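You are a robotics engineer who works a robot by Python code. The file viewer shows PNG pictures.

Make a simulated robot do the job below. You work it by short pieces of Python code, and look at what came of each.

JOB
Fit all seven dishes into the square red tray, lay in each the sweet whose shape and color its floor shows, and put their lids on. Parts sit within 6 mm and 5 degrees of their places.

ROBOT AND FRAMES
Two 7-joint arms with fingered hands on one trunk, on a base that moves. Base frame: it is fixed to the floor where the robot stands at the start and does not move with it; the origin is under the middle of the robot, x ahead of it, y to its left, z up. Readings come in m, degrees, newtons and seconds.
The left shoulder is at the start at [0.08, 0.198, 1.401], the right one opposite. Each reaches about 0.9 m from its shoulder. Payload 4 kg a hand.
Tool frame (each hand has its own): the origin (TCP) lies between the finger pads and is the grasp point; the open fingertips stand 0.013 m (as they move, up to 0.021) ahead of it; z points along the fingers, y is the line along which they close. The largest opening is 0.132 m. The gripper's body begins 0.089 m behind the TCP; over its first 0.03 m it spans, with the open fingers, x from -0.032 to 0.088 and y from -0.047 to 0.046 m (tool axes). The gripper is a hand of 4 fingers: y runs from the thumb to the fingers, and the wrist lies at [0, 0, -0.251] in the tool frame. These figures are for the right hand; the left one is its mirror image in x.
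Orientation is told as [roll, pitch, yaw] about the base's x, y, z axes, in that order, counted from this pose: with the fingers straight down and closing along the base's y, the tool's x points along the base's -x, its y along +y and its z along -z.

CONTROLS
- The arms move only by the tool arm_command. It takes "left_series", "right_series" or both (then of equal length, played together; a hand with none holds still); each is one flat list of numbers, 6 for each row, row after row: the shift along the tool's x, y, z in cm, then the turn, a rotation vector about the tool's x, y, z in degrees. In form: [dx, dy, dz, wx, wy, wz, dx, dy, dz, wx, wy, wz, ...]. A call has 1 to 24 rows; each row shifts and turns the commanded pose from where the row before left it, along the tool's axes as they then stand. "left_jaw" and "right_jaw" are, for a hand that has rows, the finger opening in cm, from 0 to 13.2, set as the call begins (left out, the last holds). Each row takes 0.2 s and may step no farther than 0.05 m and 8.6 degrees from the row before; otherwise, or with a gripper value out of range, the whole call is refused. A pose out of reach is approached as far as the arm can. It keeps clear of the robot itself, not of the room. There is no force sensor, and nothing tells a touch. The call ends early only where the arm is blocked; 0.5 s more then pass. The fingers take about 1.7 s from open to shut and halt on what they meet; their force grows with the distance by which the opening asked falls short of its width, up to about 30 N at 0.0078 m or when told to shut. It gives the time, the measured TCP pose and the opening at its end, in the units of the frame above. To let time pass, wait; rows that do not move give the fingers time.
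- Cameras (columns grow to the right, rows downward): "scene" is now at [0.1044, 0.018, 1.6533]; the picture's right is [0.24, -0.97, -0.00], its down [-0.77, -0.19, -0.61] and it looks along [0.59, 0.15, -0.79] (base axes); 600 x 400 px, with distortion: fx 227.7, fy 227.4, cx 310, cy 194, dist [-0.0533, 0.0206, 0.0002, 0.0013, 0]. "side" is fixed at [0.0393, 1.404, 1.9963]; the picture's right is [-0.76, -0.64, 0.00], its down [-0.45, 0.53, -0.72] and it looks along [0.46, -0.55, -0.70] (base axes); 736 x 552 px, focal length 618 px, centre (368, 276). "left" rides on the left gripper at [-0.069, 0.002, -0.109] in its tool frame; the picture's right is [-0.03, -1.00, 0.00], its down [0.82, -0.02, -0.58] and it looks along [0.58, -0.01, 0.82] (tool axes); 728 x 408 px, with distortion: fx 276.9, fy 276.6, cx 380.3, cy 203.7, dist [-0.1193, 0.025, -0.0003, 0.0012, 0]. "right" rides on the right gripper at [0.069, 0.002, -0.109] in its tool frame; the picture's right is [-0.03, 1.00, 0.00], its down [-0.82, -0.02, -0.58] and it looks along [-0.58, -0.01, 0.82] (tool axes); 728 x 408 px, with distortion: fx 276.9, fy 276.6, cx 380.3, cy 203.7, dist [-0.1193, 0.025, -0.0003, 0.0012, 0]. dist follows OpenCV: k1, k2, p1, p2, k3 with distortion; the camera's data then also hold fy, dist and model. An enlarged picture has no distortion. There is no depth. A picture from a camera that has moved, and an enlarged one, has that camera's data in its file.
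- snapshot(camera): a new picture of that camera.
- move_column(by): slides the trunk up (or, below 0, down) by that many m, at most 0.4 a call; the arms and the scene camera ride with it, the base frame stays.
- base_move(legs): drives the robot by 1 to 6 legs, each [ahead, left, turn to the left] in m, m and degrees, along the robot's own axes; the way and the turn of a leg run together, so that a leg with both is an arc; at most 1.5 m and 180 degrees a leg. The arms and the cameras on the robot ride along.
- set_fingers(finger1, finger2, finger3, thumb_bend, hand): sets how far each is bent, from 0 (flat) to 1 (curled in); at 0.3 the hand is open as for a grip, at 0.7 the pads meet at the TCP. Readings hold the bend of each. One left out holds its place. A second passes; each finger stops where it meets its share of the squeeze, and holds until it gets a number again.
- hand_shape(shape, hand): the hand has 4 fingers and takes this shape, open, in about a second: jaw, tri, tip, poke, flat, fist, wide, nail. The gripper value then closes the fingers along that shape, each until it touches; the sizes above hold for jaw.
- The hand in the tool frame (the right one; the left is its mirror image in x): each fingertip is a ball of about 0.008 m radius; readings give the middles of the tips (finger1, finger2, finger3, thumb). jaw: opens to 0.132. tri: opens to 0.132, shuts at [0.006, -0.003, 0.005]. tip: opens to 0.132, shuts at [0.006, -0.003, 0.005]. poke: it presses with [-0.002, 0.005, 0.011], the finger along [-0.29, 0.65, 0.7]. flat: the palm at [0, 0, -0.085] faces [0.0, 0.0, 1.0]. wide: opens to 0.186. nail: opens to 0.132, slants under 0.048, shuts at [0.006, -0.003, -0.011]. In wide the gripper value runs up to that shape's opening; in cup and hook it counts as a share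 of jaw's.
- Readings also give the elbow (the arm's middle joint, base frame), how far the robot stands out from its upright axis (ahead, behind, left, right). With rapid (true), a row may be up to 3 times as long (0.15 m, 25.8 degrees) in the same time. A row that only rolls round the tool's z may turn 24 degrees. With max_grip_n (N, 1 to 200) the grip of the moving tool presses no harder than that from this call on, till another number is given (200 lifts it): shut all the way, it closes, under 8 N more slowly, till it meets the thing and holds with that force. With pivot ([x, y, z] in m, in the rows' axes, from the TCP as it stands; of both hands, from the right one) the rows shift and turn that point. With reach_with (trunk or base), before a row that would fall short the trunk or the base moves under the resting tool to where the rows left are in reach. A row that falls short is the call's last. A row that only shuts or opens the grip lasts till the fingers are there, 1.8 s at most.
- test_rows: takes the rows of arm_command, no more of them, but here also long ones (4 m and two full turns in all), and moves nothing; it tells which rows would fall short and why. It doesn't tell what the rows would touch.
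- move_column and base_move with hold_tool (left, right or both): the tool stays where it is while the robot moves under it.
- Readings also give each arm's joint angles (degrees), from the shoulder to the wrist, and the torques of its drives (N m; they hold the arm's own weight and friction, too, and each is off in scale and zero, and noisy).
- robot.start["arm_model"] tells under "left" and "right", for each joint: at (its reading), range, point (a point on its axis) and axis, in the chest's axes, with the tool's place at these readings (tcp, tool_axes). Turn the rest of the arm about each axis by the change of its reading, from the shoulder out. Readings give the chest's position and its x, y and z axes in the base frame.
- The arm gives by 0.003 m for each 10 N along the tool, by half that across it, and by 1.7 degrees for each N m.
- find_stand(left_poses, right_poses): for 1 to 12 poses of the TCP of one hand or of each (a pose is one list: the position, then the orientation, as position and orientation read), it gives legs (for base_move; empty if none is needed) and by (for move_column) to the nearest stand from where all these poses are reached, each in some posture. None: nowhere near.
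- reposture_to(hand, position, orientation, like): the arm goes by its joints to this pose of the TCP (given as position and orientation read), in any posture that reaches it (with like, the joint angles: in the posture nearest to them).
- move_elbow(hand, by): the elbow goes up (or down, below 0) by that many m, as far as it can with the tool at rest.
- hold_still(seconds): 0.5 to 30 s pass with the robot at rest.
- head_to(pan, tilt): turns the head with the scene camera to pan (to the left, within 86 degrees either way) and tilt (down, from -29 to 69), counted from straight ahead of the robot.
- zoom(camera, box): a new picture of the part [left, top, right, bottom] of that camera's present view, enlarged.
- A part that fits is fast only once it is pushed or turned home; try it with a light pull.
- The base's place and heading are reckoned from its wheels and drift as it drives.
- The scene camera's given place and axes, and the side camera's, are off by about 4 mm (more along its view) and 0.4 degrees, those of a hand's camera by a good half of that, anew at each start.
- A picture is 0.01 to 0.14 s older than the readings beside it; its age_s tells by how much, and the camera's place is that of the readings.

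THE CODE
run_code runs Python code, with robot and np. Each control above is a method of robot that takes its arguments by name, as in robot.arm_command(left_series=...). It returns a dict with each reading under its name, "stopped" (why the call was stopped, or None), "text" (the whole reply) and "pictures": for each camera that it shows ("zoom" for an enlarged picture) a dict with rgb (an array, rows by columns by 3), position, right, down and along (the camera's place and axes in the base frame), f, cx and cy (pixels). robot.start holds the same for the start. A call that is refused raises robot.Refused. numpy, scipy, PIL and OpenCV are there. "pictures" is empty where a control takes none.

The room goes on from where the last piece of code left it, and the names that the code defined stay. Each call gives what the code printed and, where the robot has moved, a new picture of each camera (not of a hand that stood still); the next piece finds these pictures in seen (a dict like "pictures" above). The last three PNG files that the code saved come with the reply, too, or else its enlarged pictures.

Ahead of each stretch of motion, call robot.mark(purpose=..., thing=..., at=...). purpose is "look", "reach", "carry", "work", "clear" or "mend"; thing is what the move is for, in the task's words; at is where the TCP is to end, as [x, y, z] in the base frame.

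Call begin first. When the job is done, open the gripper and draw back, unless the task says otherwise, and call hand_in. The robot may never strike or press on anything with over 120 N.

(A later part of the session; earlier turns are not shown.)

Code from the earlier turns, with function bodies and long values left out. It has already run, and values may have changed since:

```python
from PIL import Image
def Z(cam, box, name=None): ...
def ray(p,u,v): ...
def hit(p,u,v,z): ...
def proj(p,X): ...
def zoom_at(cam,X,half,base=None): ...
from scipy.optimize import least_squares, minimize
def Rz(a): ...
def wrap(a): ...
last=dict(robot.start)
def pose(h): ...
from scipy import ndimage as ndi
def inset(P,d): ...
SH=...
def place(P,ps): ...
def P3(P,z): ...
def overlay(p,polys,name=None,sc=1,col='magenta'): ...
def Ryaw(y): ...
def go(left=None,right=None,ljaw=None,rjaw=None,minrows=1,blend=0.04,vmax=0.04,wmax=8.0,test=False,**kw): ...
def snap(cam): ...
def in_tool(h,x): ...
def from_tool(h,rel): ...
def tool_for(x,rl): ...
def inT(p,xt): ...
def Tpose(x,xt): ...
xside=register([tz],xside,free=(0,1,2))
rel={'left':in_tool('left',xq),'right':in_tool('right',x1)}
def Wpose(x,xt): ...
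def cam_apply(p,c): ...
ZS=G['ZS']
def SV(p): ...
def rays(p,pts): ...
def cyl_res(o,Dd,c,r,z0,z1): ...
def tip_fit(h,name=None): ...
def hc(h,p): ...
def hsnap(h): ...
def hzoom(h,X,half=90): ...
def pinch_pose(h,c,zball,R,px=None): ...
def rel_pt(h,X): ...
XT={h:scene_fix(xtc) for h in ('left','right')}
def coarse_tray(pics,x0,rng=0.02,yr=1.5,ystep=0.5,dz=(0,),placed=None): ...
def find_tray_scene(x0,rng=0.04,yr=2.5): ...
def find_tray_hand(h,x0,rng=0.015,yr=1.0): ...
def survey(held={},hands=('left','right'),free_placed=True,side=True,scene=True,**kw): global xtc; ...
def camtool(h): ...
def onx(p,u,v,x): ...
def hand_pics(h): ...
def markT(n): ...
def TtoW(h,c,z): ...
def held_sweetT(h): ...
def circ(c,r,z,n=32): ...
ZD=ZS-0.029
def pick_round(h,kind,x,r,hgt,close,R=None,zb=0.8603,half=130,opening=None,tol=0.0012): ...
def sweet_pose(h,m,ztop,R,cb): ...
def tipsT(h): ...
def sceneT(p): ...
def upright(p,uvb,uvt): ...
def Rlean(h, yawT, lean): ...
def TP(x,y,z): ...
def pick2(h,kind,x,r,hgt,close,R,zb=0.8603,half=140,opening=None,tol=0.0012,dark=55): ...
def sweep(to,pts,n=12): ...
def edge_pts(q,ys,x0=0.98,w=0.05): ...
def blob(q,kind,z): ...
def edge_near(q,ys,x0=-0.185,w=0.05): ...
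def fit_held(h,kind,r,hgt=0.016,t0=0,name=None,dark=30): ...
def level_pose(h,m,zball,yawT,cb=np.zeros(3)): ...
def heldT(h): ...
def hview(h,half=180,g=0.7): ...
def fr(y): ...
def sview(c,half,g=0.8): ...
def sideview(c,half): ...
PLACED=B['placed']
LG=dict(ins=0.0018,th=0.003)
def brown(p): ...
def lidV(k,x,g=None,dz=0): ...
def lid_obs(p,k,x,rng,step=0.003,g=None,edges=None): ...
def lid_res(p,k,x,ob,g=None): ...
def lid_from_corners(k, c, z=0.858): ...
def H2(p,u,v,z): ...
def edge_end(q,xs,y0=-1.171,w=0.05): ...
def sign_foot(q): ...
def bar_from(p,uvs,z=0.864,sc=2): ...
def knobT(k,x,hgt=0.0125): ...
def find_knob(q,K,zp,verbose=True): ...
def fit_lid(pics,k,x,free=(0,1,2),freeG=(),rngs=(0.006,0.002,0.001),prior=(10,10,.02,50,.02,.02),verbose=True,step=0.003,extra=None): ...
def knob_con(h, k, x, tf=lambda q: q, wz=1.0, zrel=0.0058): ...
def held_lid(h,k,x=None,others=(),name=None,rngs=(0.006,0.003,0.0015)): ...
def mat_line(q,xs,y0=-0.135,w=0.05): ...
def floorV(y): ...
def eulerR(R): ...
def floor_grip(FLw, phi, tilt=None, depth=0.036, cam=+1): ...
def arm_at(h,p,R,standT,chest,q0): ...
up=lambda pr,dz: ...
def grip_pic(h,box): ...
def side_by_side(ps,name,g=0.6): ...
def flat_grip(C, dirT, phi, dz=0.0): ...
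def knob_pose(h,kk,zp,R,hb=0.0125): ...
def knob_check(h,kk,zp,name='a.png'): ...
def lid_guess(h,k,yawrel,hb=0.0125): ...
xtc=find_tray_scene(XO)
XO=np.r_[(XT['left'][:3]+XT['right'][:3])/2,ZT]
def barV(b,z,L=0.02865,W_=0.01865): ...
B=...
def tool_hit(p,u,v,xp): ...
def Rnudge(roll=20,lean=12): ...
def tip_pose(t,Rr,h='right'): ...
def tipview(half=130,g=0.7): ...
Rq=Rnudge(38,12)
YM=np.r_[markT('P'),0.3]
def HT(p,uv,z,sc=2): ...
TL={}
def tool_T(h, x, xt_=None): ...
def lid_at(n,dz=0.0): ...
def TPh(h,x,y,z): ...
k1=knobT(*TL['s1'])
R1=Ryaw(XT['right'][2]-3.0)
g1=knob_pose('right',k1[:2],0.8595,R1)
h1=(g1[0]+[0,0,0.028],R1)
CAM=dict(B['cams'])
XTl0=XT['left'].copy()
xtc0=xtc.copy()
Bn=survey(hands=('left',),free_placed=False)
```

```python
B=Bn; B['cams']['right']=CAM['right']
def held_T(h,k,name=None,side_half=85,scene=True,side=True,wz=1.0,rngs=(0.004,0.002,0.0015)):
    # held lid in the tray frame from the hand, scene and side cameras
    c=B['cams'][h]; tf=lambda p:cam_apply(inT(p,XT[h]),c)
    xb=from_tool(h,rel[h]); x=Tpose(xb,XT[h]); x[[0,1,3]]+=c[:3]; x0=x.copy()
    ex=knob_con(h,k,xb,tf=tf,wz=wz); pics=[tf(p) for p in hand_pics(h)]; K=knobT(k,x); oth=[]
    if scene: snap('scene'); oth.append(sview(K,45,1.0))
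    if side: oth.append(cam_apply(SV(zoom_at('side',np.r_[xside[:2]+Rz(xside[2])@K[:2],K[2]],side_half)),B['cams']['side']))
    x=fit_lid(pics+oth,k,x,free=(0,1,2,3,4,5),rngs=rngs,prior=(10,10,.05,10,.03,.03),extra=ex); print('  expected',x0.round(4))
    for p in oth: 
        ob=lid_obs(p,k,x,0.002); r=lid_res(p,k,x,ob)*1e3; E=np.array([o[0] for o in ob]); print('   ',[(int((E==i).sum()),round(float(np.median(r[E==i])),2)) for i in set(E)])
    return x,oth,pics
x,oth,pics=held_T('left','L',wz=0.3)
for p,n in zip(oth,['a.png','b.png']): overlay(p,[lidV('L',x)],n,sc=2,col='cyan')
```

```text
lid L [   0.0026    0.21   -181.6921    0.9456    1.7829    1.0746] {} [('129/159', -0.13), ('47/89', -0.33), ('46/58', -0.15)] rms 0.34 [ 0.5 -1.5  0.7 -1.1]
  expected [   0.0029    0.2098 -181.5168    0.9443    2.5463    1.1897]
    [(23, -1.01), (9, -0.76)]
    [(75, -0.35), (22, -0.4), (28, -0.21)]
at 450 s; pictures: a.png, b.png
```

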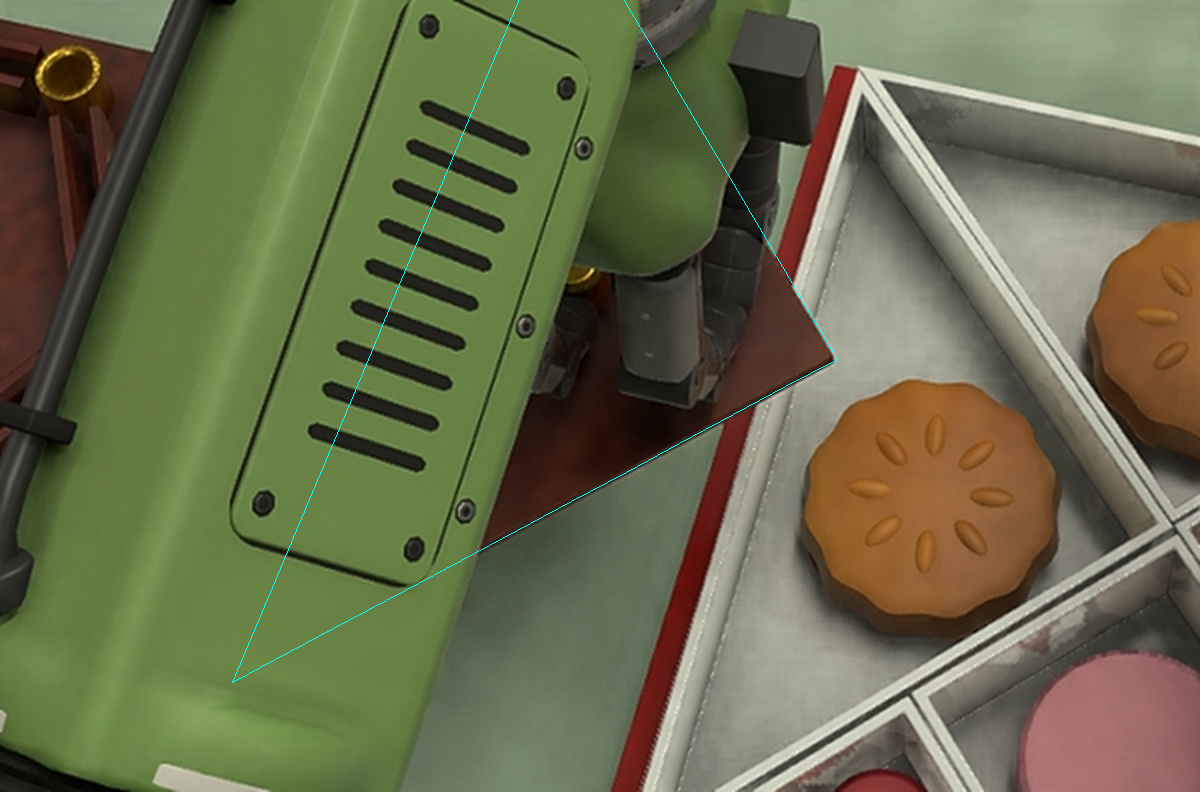

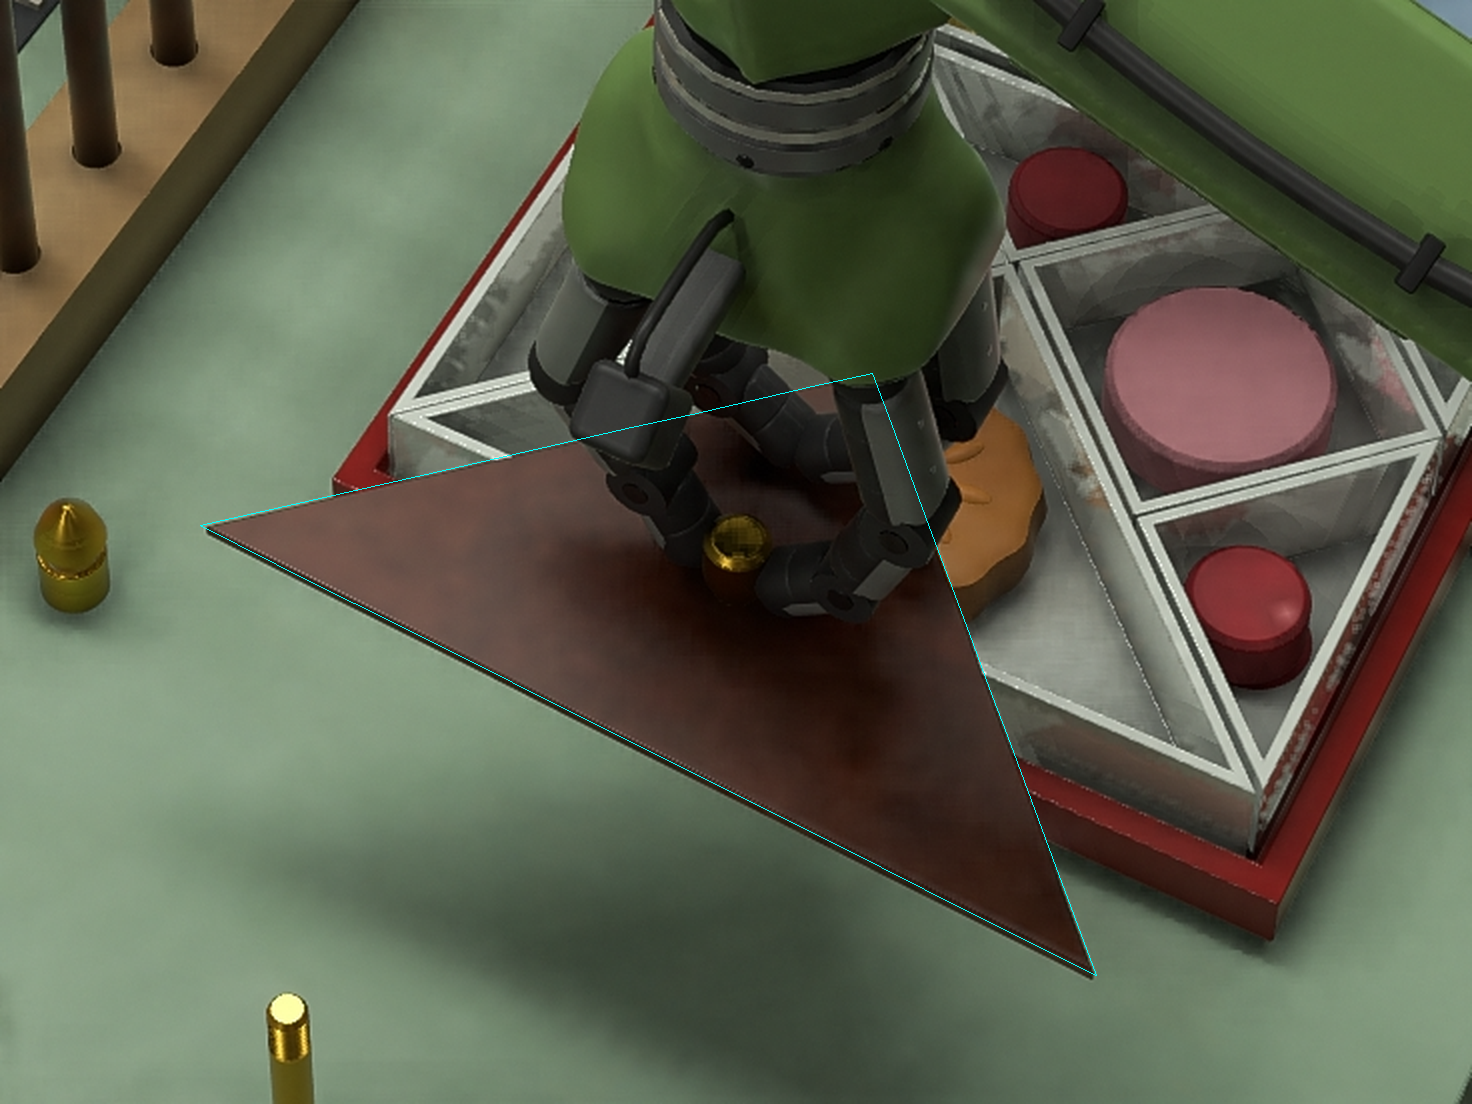

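```python
c=B['cams']['left']; tf=lambda p:cam_apply(inT(p,XT['left']),c); ex=knob_con('left','L',from_tool('left',rel['left']),tf=tf,wz=0.1)
x2=fit_lid(pics+oth,'L',x,free=(0,1,2,3,4,5),freeG=('ins',),rngs=(0.003,0.002,0.0015),prior=(10,10,.05,10,.03,.03),extra=ex); print(LG)
```

```text
lid L [   0.0024    0.2105 -181.6659    0.946     2.3874    1.2343] {'ins': np.float64(1.81)} [('158/158', -0.0), ('77/83', 0.02), ('55/55', -0.03)] rms 0.12 [-0.5 -0.9  0.4 -0.5]
{'ins': 0.0013, 'th': 0.003}
at 450 s; pictures: 1062_zoom.png
```

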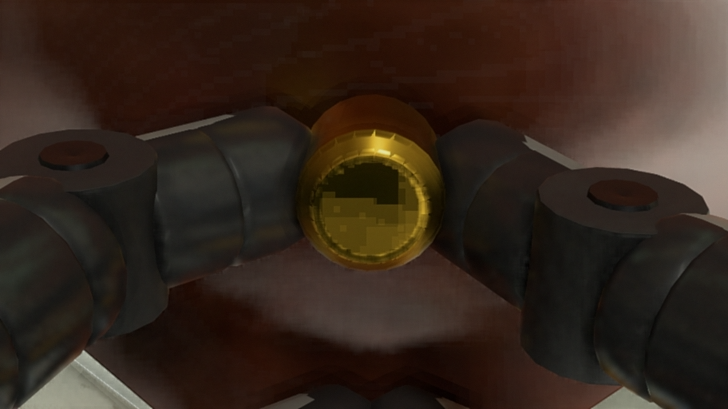

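```python
LG['ins']=0.0018
def set_rel(h,x):
    y=np.array(x,float); y[[0,1,3]]-=B['cams'][h][:3]; rel[h]=in_tool(h,Wpose(y,XT[h]))
set_rel('left',x2)
hl=tool_T('left',lid_at('Lleft',0.0055+0.008)); print(hl[0],eulerR(hl[1]))
robot.mark(purpose='clear',thing='yellow sweet',at=[float(v) for v in tip_pose((0.072,-0.099,0.915),Rq)[0]])
go(right=[tip_pose((0.0715,-0.0975,0.876),Rq)+(0.008,),tip_pose((0.072,-0.099,0.915),Rq)],blend=0.003)
wl=[(hl[0]+np.r_[Rz(XT['left'][2])@[0,0.015],0.018],hl[1]),hl+(0.012,)]
wr=[(h1[0]+[0,0,0.05],R1),h1]
t=go(left=wl,right=wr,test=True)
```

```text
[0.3429 0.6981 0.9216] [0.9616234286883304, -2.0234801650012444, 110.9446701939621]
right 2 rows; at [0.5046 0.5039 0.975 ] [-38.4, -9.5, 26.8] err mm [-2.1  0.3  0. ] deg [0.22 0.03 0.28] gap 0.0649 q [-28, -5, 47, 62, 89, 134, 53]
9 rows; every row is in reach
left fingertips at the last pose, as now bent (base frame): [[0.323, 0.709, 0.918], [0.344, 0.679, 0.917], [0.353, 0.682, 0.917], [0.346, 0.718, 0.918]]
right fingertips at the last pose, as now bent (base frame): [[0.566, 0.563, 0.917], [0.628, 0.479, 0.907], [0.631, 0.469, 0.907], [0.587, 0.491, 0.947]]
at 451 s; pictures: scene, right, side
```

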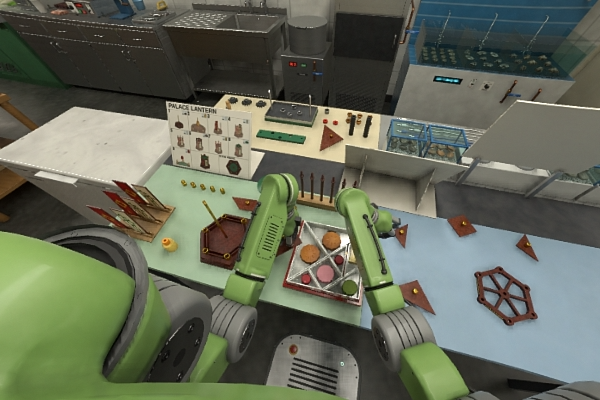

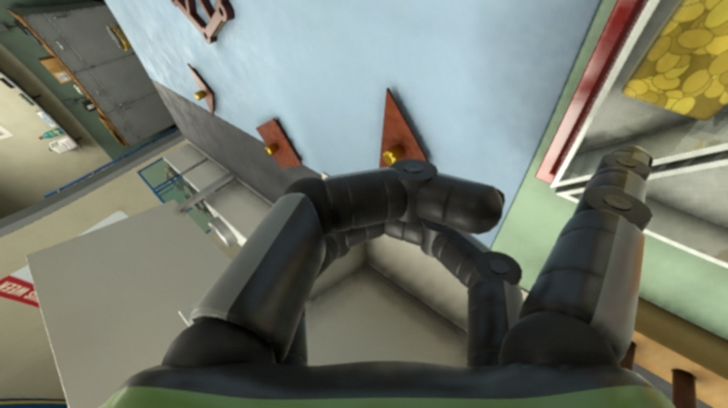

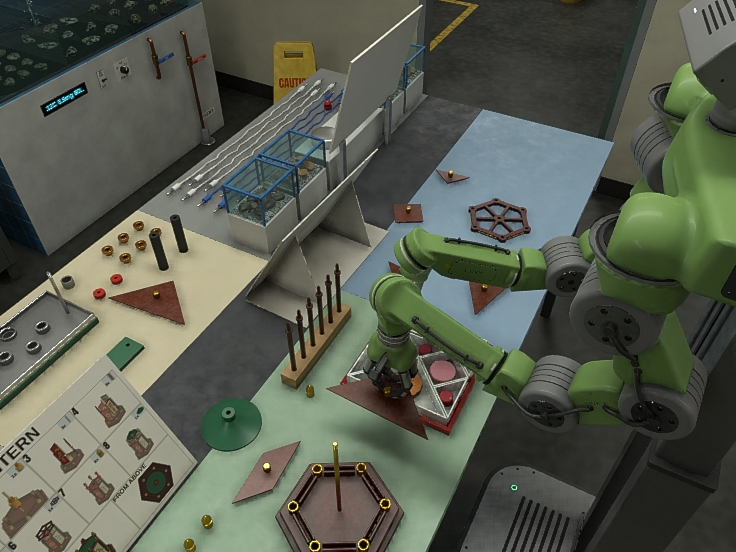

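```python
robot.mark(purpose='carry',thing='large triangular lid',at=[float(v) for v in hl[0]])
go(left=wl,right=wr,rjaw=3.0,minrows=11)
print(last['right_shape'],last['right_bend'],last['right_fingertips'])
x,oth,pics=held_T('left','L',wz=0.1); print('off',((x-lid_at('Lleft'))*[1e3,1e3,1,1e3,1,1]).round(2))
rimL=[P3(place(inset(SH['L'],i_),PLACED['Lleft'][1]),ZS) for i_ in (0.0013,)]
for p,n in zip(oth,['a.png','b.png']): overlay(p,[lidV('L',x)]+rimL,n,sc=2,col='cyan')
q=sview((0.0,-0.06),34); Image.fromarray(q['rgb']).resize((1200,800),Image.LANCZOS).save('c.png')
```

```text
left 11 rows; at [0.3437 0.6959 0.9223] [1.0, -1.9, 110.9] err mm [ 0.8 -2.2  0.7] deg [-0.13 -0.01 -0.04] gap 0.0076 q [-19, -25, 62, 66, 129, 133, -29]
right 11 rows; at [0.6125 0.4686 0.9044] [0.1, 0.0, 16.0] err mm [ 1.8 -1.2 -0.6] deg [ 0.1   0.03 -0.1 ] gap 0.0302 q [2, 24, 24, 49, 140, 119, 51]
jaw [0.61, 0.61, 0.61, 0.61] [[0.0186, 0.0238, 0.0045], [-0.0182, 0.0227, 0.0043], [-0.0185, -0.0227, 0.0055], [0.0184, -0.0223, 0.0048]]
lid L [  -0.0006    0.1199 -180.0415    0.9057   -0.1187    0.4313] {} [('102/125', -0.06), ('44/55', 0.01), ('26/61', -0.33)] rms 0.33 [-0.5 -1.8  0.7 -0.4]
  expected [   0.0001    0.1175 -179.8739    0.9065    0.1246   -0.0346]
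    [(19, 0.22), (5, 1.27)]
    [(45, -0.31), (16, 0.22), (26, 0.22)]
off [  -0.62    0.05 -360.21   13.3    -0.12    0.43]
at 453 s; pictures: scene, right, left, side, a.png, b.png, c.png
```

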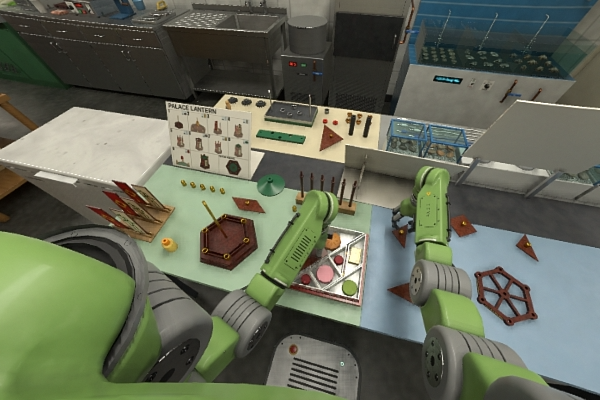

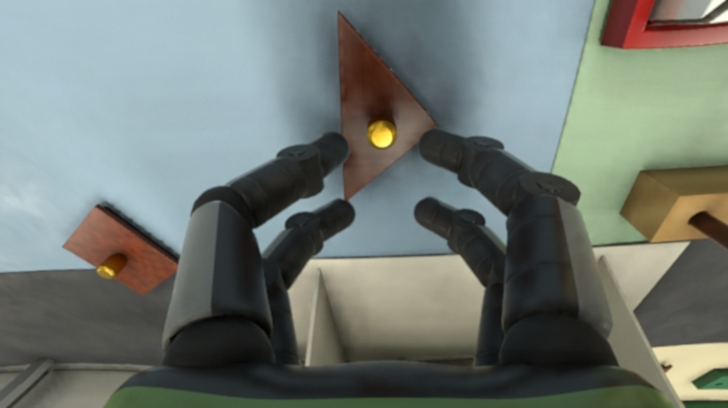

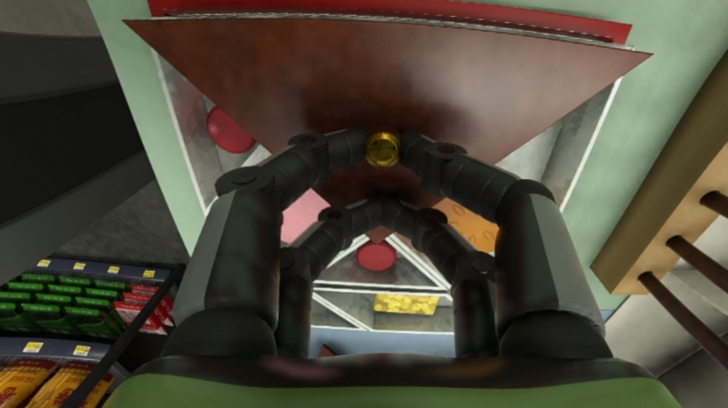

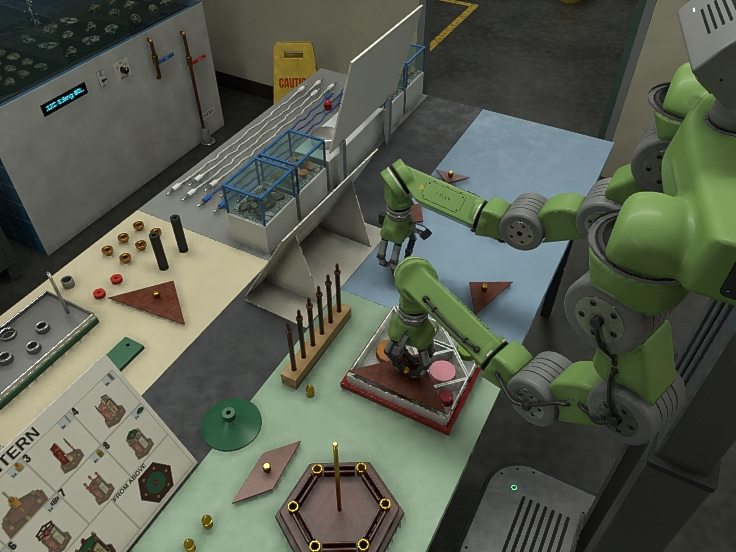

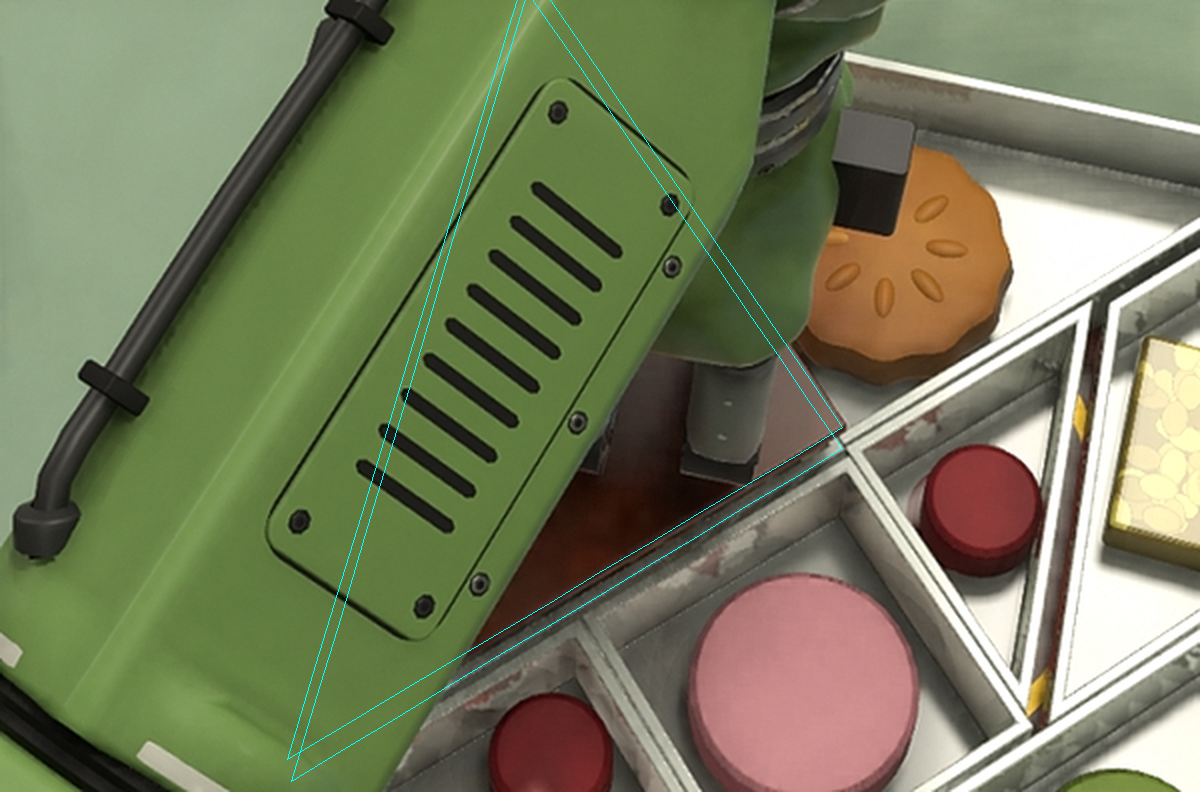

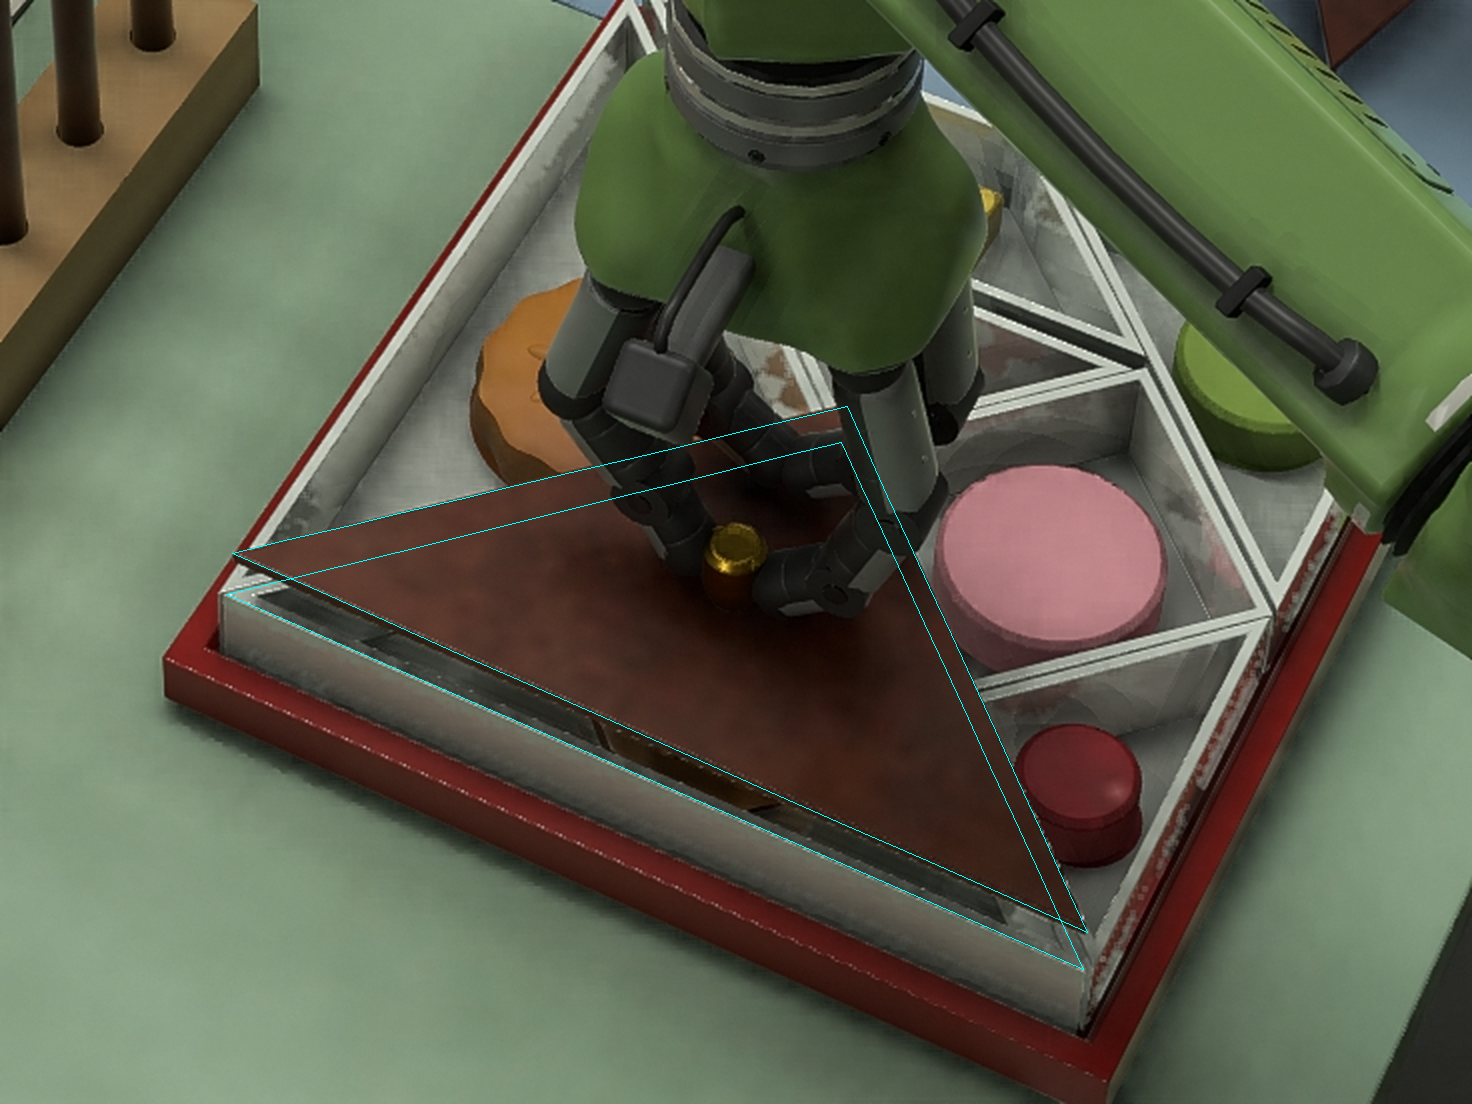

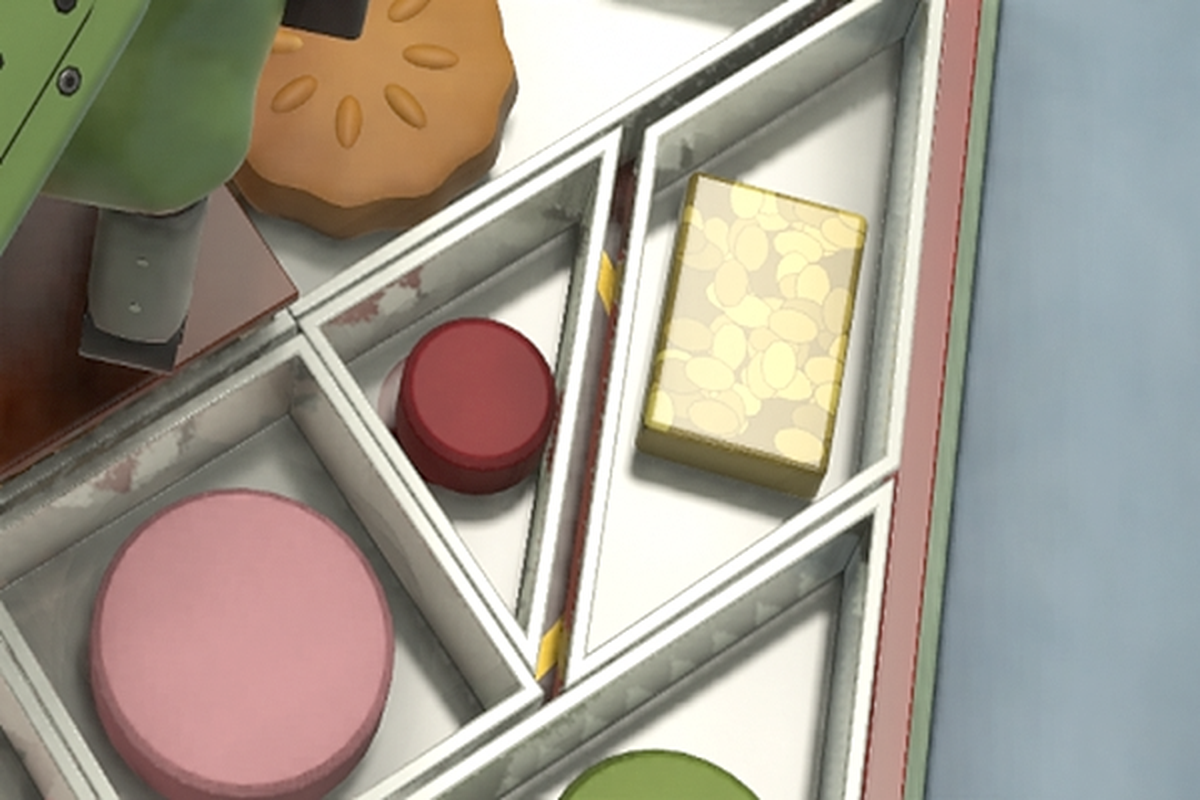

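```python
def resurvey(hands=(),free_placed=False,**kw):
    global B
    old=dict(B['cams']); B=survey(hands=hands,free_placed=free_placed,**kw); B['cams']={**old,**B['cams']}
resurvey(('left',))
x,oth,pics=held_T('left','L',wz=0.1)
def offs(x,n):
    d=x-lid_at(n); d[2]=wrap(d[2]); return (d*[1e3,1e3,1,1e3,1,1]).round(2)
print('off',offs(x,'Lleft'))
q=sview((0.01,-0.065),24)
def fit_round(q,c0,r0,z,test):
    a=ndi.gaussian_filter(q['rgb'].astype(float),(0.7,0.7,0)); pts=[]
    for t in np.radians(np.arange(0,360,5)):
        rr=np.arange(r0-0.004,r0+0.004,0.0001); uv=proj(q,np.c_[c0[0]+rr*np.cos(t),c0[1]+rr*np.sin(t),np.full(len(rr),z)])
        I=np.stack([ndi.map_coordinates(a[...,j],[uv[:,1],uv[:,0]],order=1) for j in range(3)],1); g=np.linalg.norm(np.gradient(I,axis=0),axis=1); j=np.argmax(g); pts.append((c0[0]+rr[j]*np.cos(t),c0[1]+rr[j]*np.sin(t)))
    P=np.array(pts); s=least_squares(lambda y:(np.linalg.norm(P-y[:2]/1e3,axis=1)-y[2]/1e3)*1e3,np.r_[np.array(c0)*1e3,r0*1e3],loss='cauchy',f_scale=0.2); return s.x/1e3
print(markT('Si'),markT('P'))
overlay(q,[circ(markT('Si'),0.0155,ZD),barV(YM,ZD,0.028,0.018)]+[P3(place(inset(SH[k_],0.0039),ps_),z_) for k_,ps_ in (PLACED['Si'],PLACED['P']) for z_ in (ZD,ZS)],'a.png',sc=2,col='cyan')
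ql=cam_apply(inT(hc('left',Z('left',[300,215,460,305])),XT['left']),B['cams']['left']); ql['rgb']=(255*(ql['rgb']/255.)**0.7).astype(np.uint8); overlay(ql,[circ(markT('Si'),0.0155,ZD)],'b.png',sc=2,col='cyan')
```

```text
side [-0.39  1.1   0.47 -0.   -0.04 -0.05] edge 54/54, Lfar 62/62, M 39/40, Q 45/45, Si 22/22, Lleft 15/15, P 29/30, Sb 40/40
  scene [-1.72 -5.86 -4.05  0.41 -0.21  0.05] edge 54/54, ring 2/6, Lfar 60/63, M 68/68, Q 56/56, Si 53/53, Lleft 20/22, P 52/53, Sb 45/45
  left [ 1.41 -0.49  0.35  0.17  0.36 -0.11] edge 38/41, Lfar 40/40, M 25/25, Q 6/11, Si 47/48, P 58/58, Sb 37/42
  Lfar off mm/deg [0.44 2.16 0.16]
  M off mm/deg [ 0.24  0.34 -0.22]
  Q off mm/deg [ 0.5  -0.05 -0.05]
  Si off mm/deg [ 1.07  2.58 -0.11]
  Lleft off mm/deg [ 0.05 -0.12  0.17]
  P off mm/deg [-0.13 -0.38  0.32]
  Sb off mm/deg [ 0.87 -1.23  0.4 ]
lid L [   0.0005    0.119  -180.139     0.9051    0.1538   -0.2341] {} [('118/126', 0.02), ('45/59', 0.1), ('55/60', 0.01)] rms 0.23 [-0.4 -0.2  0.1 -0.3]
  expected [   0.0018    0.1164 -179.9747    0.9072    0.1246   -0.0346]
    [(21, 1.3), (5, 0.14)]
    [(45, 0.0), (17, 0.0), (26, -0.2)]
off [ 0.48 -0.9  -0.31 12.72  0.15 -0.23]
[ 0.0011 -0.0326] [ 0.0297 -0.0906]
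at 453 s; pictures: a.png, b.png
```

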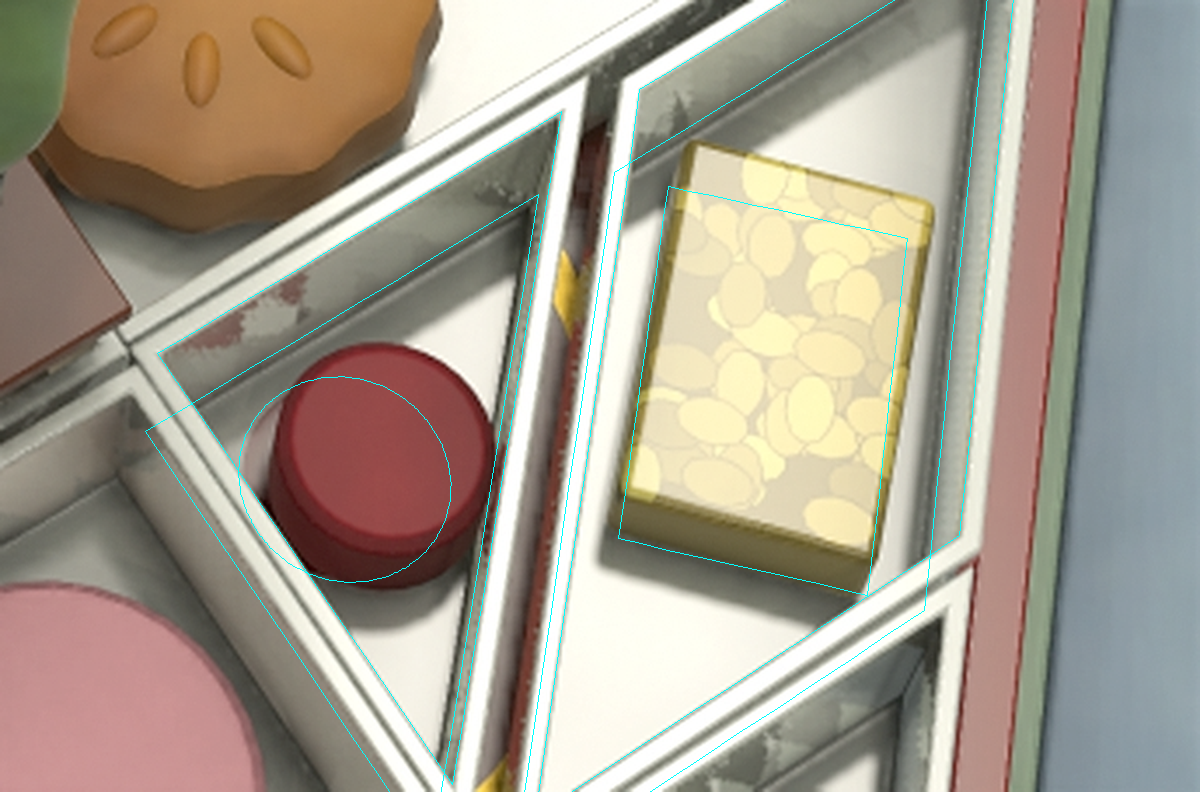

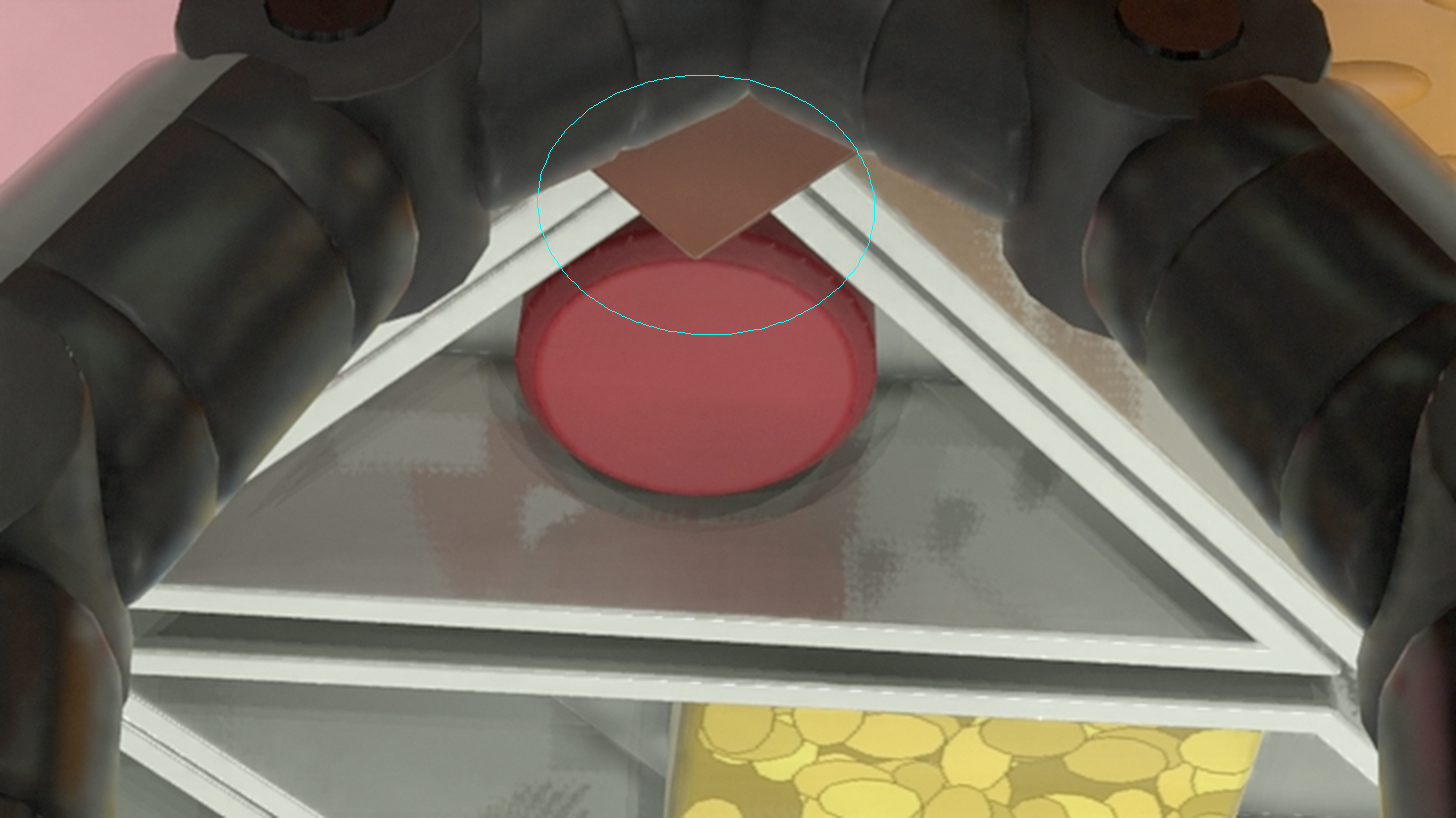

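```python
def ring_pts(q,c0,r0,z,rng=0.0018):
    a=ndi.gaussian_filter(q['rgb'].astype(float),(0.6,0.6,0)); out=[]
    for t in np.radians(np.arange(0,360,5)):
        rr=np.arange(r0-rng,r0+rng,0.00005); uv=proj(q,np.c_[c0[0]+rr*np.cos(t),c0[1]+rr*np.sin(t),np.full(len(rr),z)])
        I=ndi.map_coordinates(a[...,0],[uv[:,1],uv[:,0]],order=1); j=np.argmin(ndi.gaussian_filter1d(I,2,order=1)); out.append(uv[j])
    return np.array(out)
def tri2(a,b):
    (o1,d1),(o2,d2)=a,b; t=np.linalg.lstsq(np.c_[d1,-d2],o2-o1,rcond=None)[0]; return (o1+t[0]*d1+o2+t[1]*d2)/2,np.linalg.norm(o1+t[0]*d1-o2-t[1]*d2)
c,e=tri2(ray(q,385/2,442/2),ray(ql,695/2,374/2)); print(c.round(4),e)
y=np.r_[c,0.0135]
for it in range(2):
    U=[ring_pts(p,y[:2],y[3],y[2]) for p in (q,ql)]
    s=least_squares(lambda v:np.concatenate([np.linalg.norm(np.array([hit(p,*uv,v[2]/1e3)[:2] for uv in u])*1e3-v[:2],axis=1)-v[3] for p,u in zip((q,ql),U)]),y*1e3,loss='cauchy',f_scale=0.15); y=s.x/1e3
print(y.round(4),'off mm',((y[:2]-markT('Si'))*1e3).round(2),np.linalg.norm(y[:2]-markT('Si')).round(4),'top over floor',y[2]-ZD)
print('mark edge',[np.linalg.norm(v-markT('Si')).round(4) for v in HT(q,[(247,450),(256,425),(276,402)],ZD)])
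print('side silhouettes',HT(ql,[(516,355),(877,355)],y[2]-0.002).round(4))
bar_from(q,[(686,139),(938,199),(873,561),(619,496)],z=ZD+0.0155)
overlay(q,[circ(y[:2],y[3],y[2]),circ(y[:2],0.015,ZD)],'a.png',sc=2,col='cyan')
```

```text
[ 0.0009 -0.037   0.8772] 5.7756131186089593e-05
[ 0.0009 -0.0373  0.8779  0.0139] off mm [-0.23 -4.7 ] 0.0047 top over floor 0.017434008856810457
mark edge [np.float64(0.0147), np.float64(0.0149), np.float64(0.0149)]
side silhouettes [[-0.0148 -0.0371]
 [ 0.0166 -0.0348]]
bar [ 0.0295 -0.0902] len 0.057 wid 0.0369 dir -2.74 -91.28
at 453 s; pictures: a.png
```

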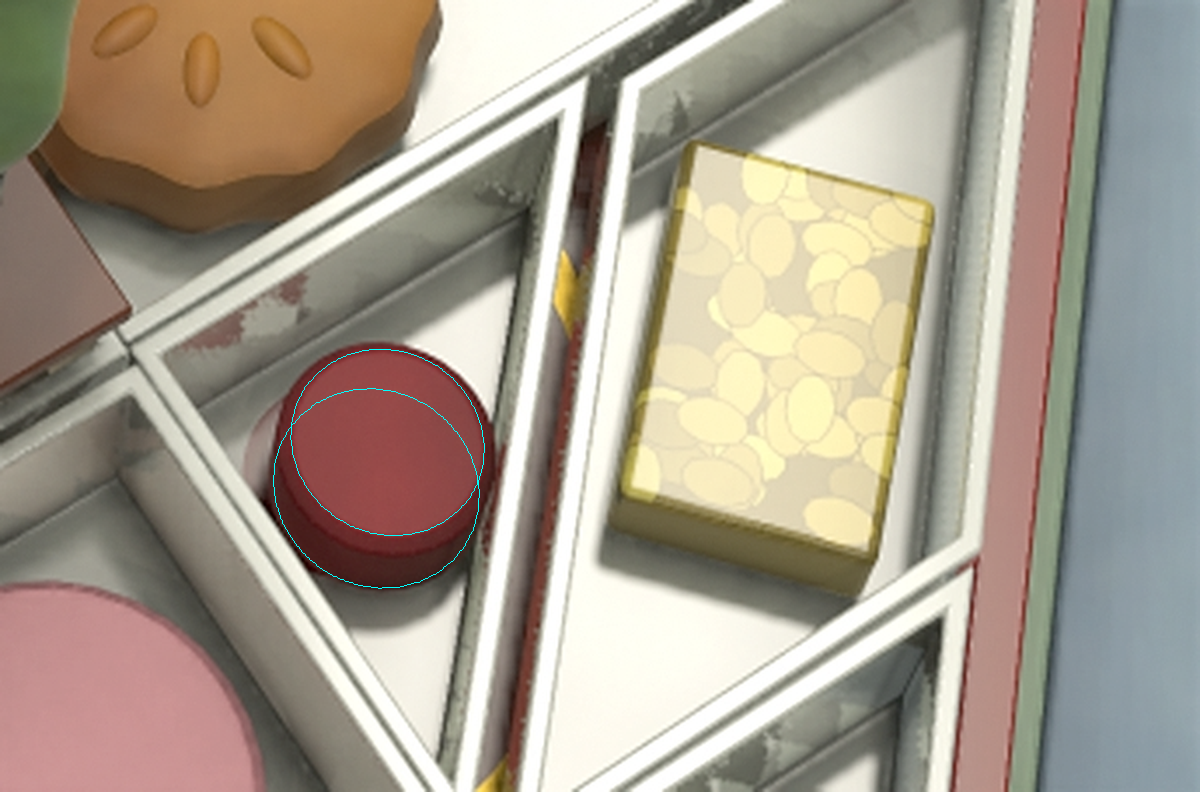

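```python
kk1,d1=knob_check('right',k1[:2],0.8595,'c.png')
xs1=fit_lid([inT(p,XO) for p in hand_pics('right')],'S',TL['s1'][1],free=(0,1,2,3),rngs=(0.006,0.003,0.0015)); print(knobT('S',xs1).round(4))
set_rel('left',x)
def seat_way(h,x,n,press=0.0015,first=0.0075):
    o=offs(x,n); dz=o[3]/1e3
    tgt=lid_at(n); a=tool_T(h,tgt+[0,0,0,min(first,dz),0,0]); b=tool_T(h,tgt+[0,0,0,-press,0,0])
    return [a+(0.005,),b+(0.003,)]
wl=seat_way('left',x,'Lleft'); print([(w[0]-pose('left')[0]).round(4) for w in wl])
robot.mark(purpose='carry',thing='large triangular lid',at=[float(v) for v in wl[-1][0]])
go(left=wl,blend=0.002)
print(last['left_bend'],last['left_fingertips'],last['left_joint torques'])
resurvey(('left',))
x,oth,pics=held_T('left','L',wz=0.1); print('off',offs(x,'Lleft'))
Image.fromarray(oth[1]['rgb']).resize((1472,1104),Image.LANCZOS).save('a.png')
```

```text
knob [ 166.94 -251.77    7.63] inl 163/163
knob rel [0.0157 0.0001 0.0324]
tips over plate [40.4 40.6 39.4 40.1]
lid S [ 0.1643 -0.2766 -6.5729  0.86    0.      0.    ] {} [('64/64', 0.01), ('36/36', 0.01), ('34/34', -0.0)] rms 0.09 
[ 0.1672 -0.2519  0.8725]
[array([-0.0004,  0.0008, -0.0054]), array([-0.0004,  0.0008, -0.0144])]
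left 6 rows; at [0.3416 0.698  0.9096] [0.7, -2.3, 111.4] err mm [-1.7  1.3  1.7] deg [0.26 0.04 0.18] gap 0.0079 q [-19, -24, 60, 67, 130, 131, -26]
[0.67, 0.72, 0.72, 0.67] [[-0.0177, 0.0135, 0.0046], [0.0185, 0.0051, 0.0046], [0.0187, -0.0035, 0.0035], [-0.0191, -0.0117, 0.0042]] [-0.95, 6.49, 10.53, 4.68, 0.27, -0.43, 0.28]
  side [ 0.01  1.78  0.46 -0.03 -0.01 -0.03] edge 55/55, Lfar 83/86, M 34/36, Q 50/51, Si 18/18, P 20/22, Sb 56/56
  scene [-1.96 -5.74 -4.32  0.4  -0.23  0.05] edge 54/54, ring 2/6, Lfar 58/62, M 68/68, Q 58/58, Si 52/53, Lleft 4/8, P 54/54, Sb 44/44
  left [ 1.18 -0.49  0.61  0.21  0.35 -0.12] edge 38/42, Lfar 68/68, M 23/23, Q 16/20, Si 53/53, P 57/57, Sb 61/64
  Lfar off mm/deg [0.44 2.14 0.16]
  M off mm/deg [ 0.24  0.35 -0.22]
  Q off mm/deg [ 0.5  -0.06 -0.05]
  Si off mm/deg [ 1.08  2.58 -0.11]
  Lleft off mm/deg [ 0.05 -0.11  0.17]
  P off mm/deg [-0.14 -0.38  0.32]
  Sb off mm/deg [ 0.87 -1.22  0.41]
lid L [   0.0001    0.1207 -180.0464    0.893     0.0527   -0.3349] {} [('74/75', -0.03), ('107/114', 0.02), ('76/78', -0.06)] rms 0.18 [-0.4 -0.8  0.3 -0.4]
  expected [  -0.0029    0.123  -179.6407    0.8925   -0.2559    0.0523]
    [(34, 0.07), (6, -0.03)]
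    [(74, -0.04), (36, -0.1), (35, -0.15)]
off [ 0.06  0.77 -0.22  0.6   0.05 -0.33]
at 455 s; pictures: scene, left, side, c.png, a.png
```

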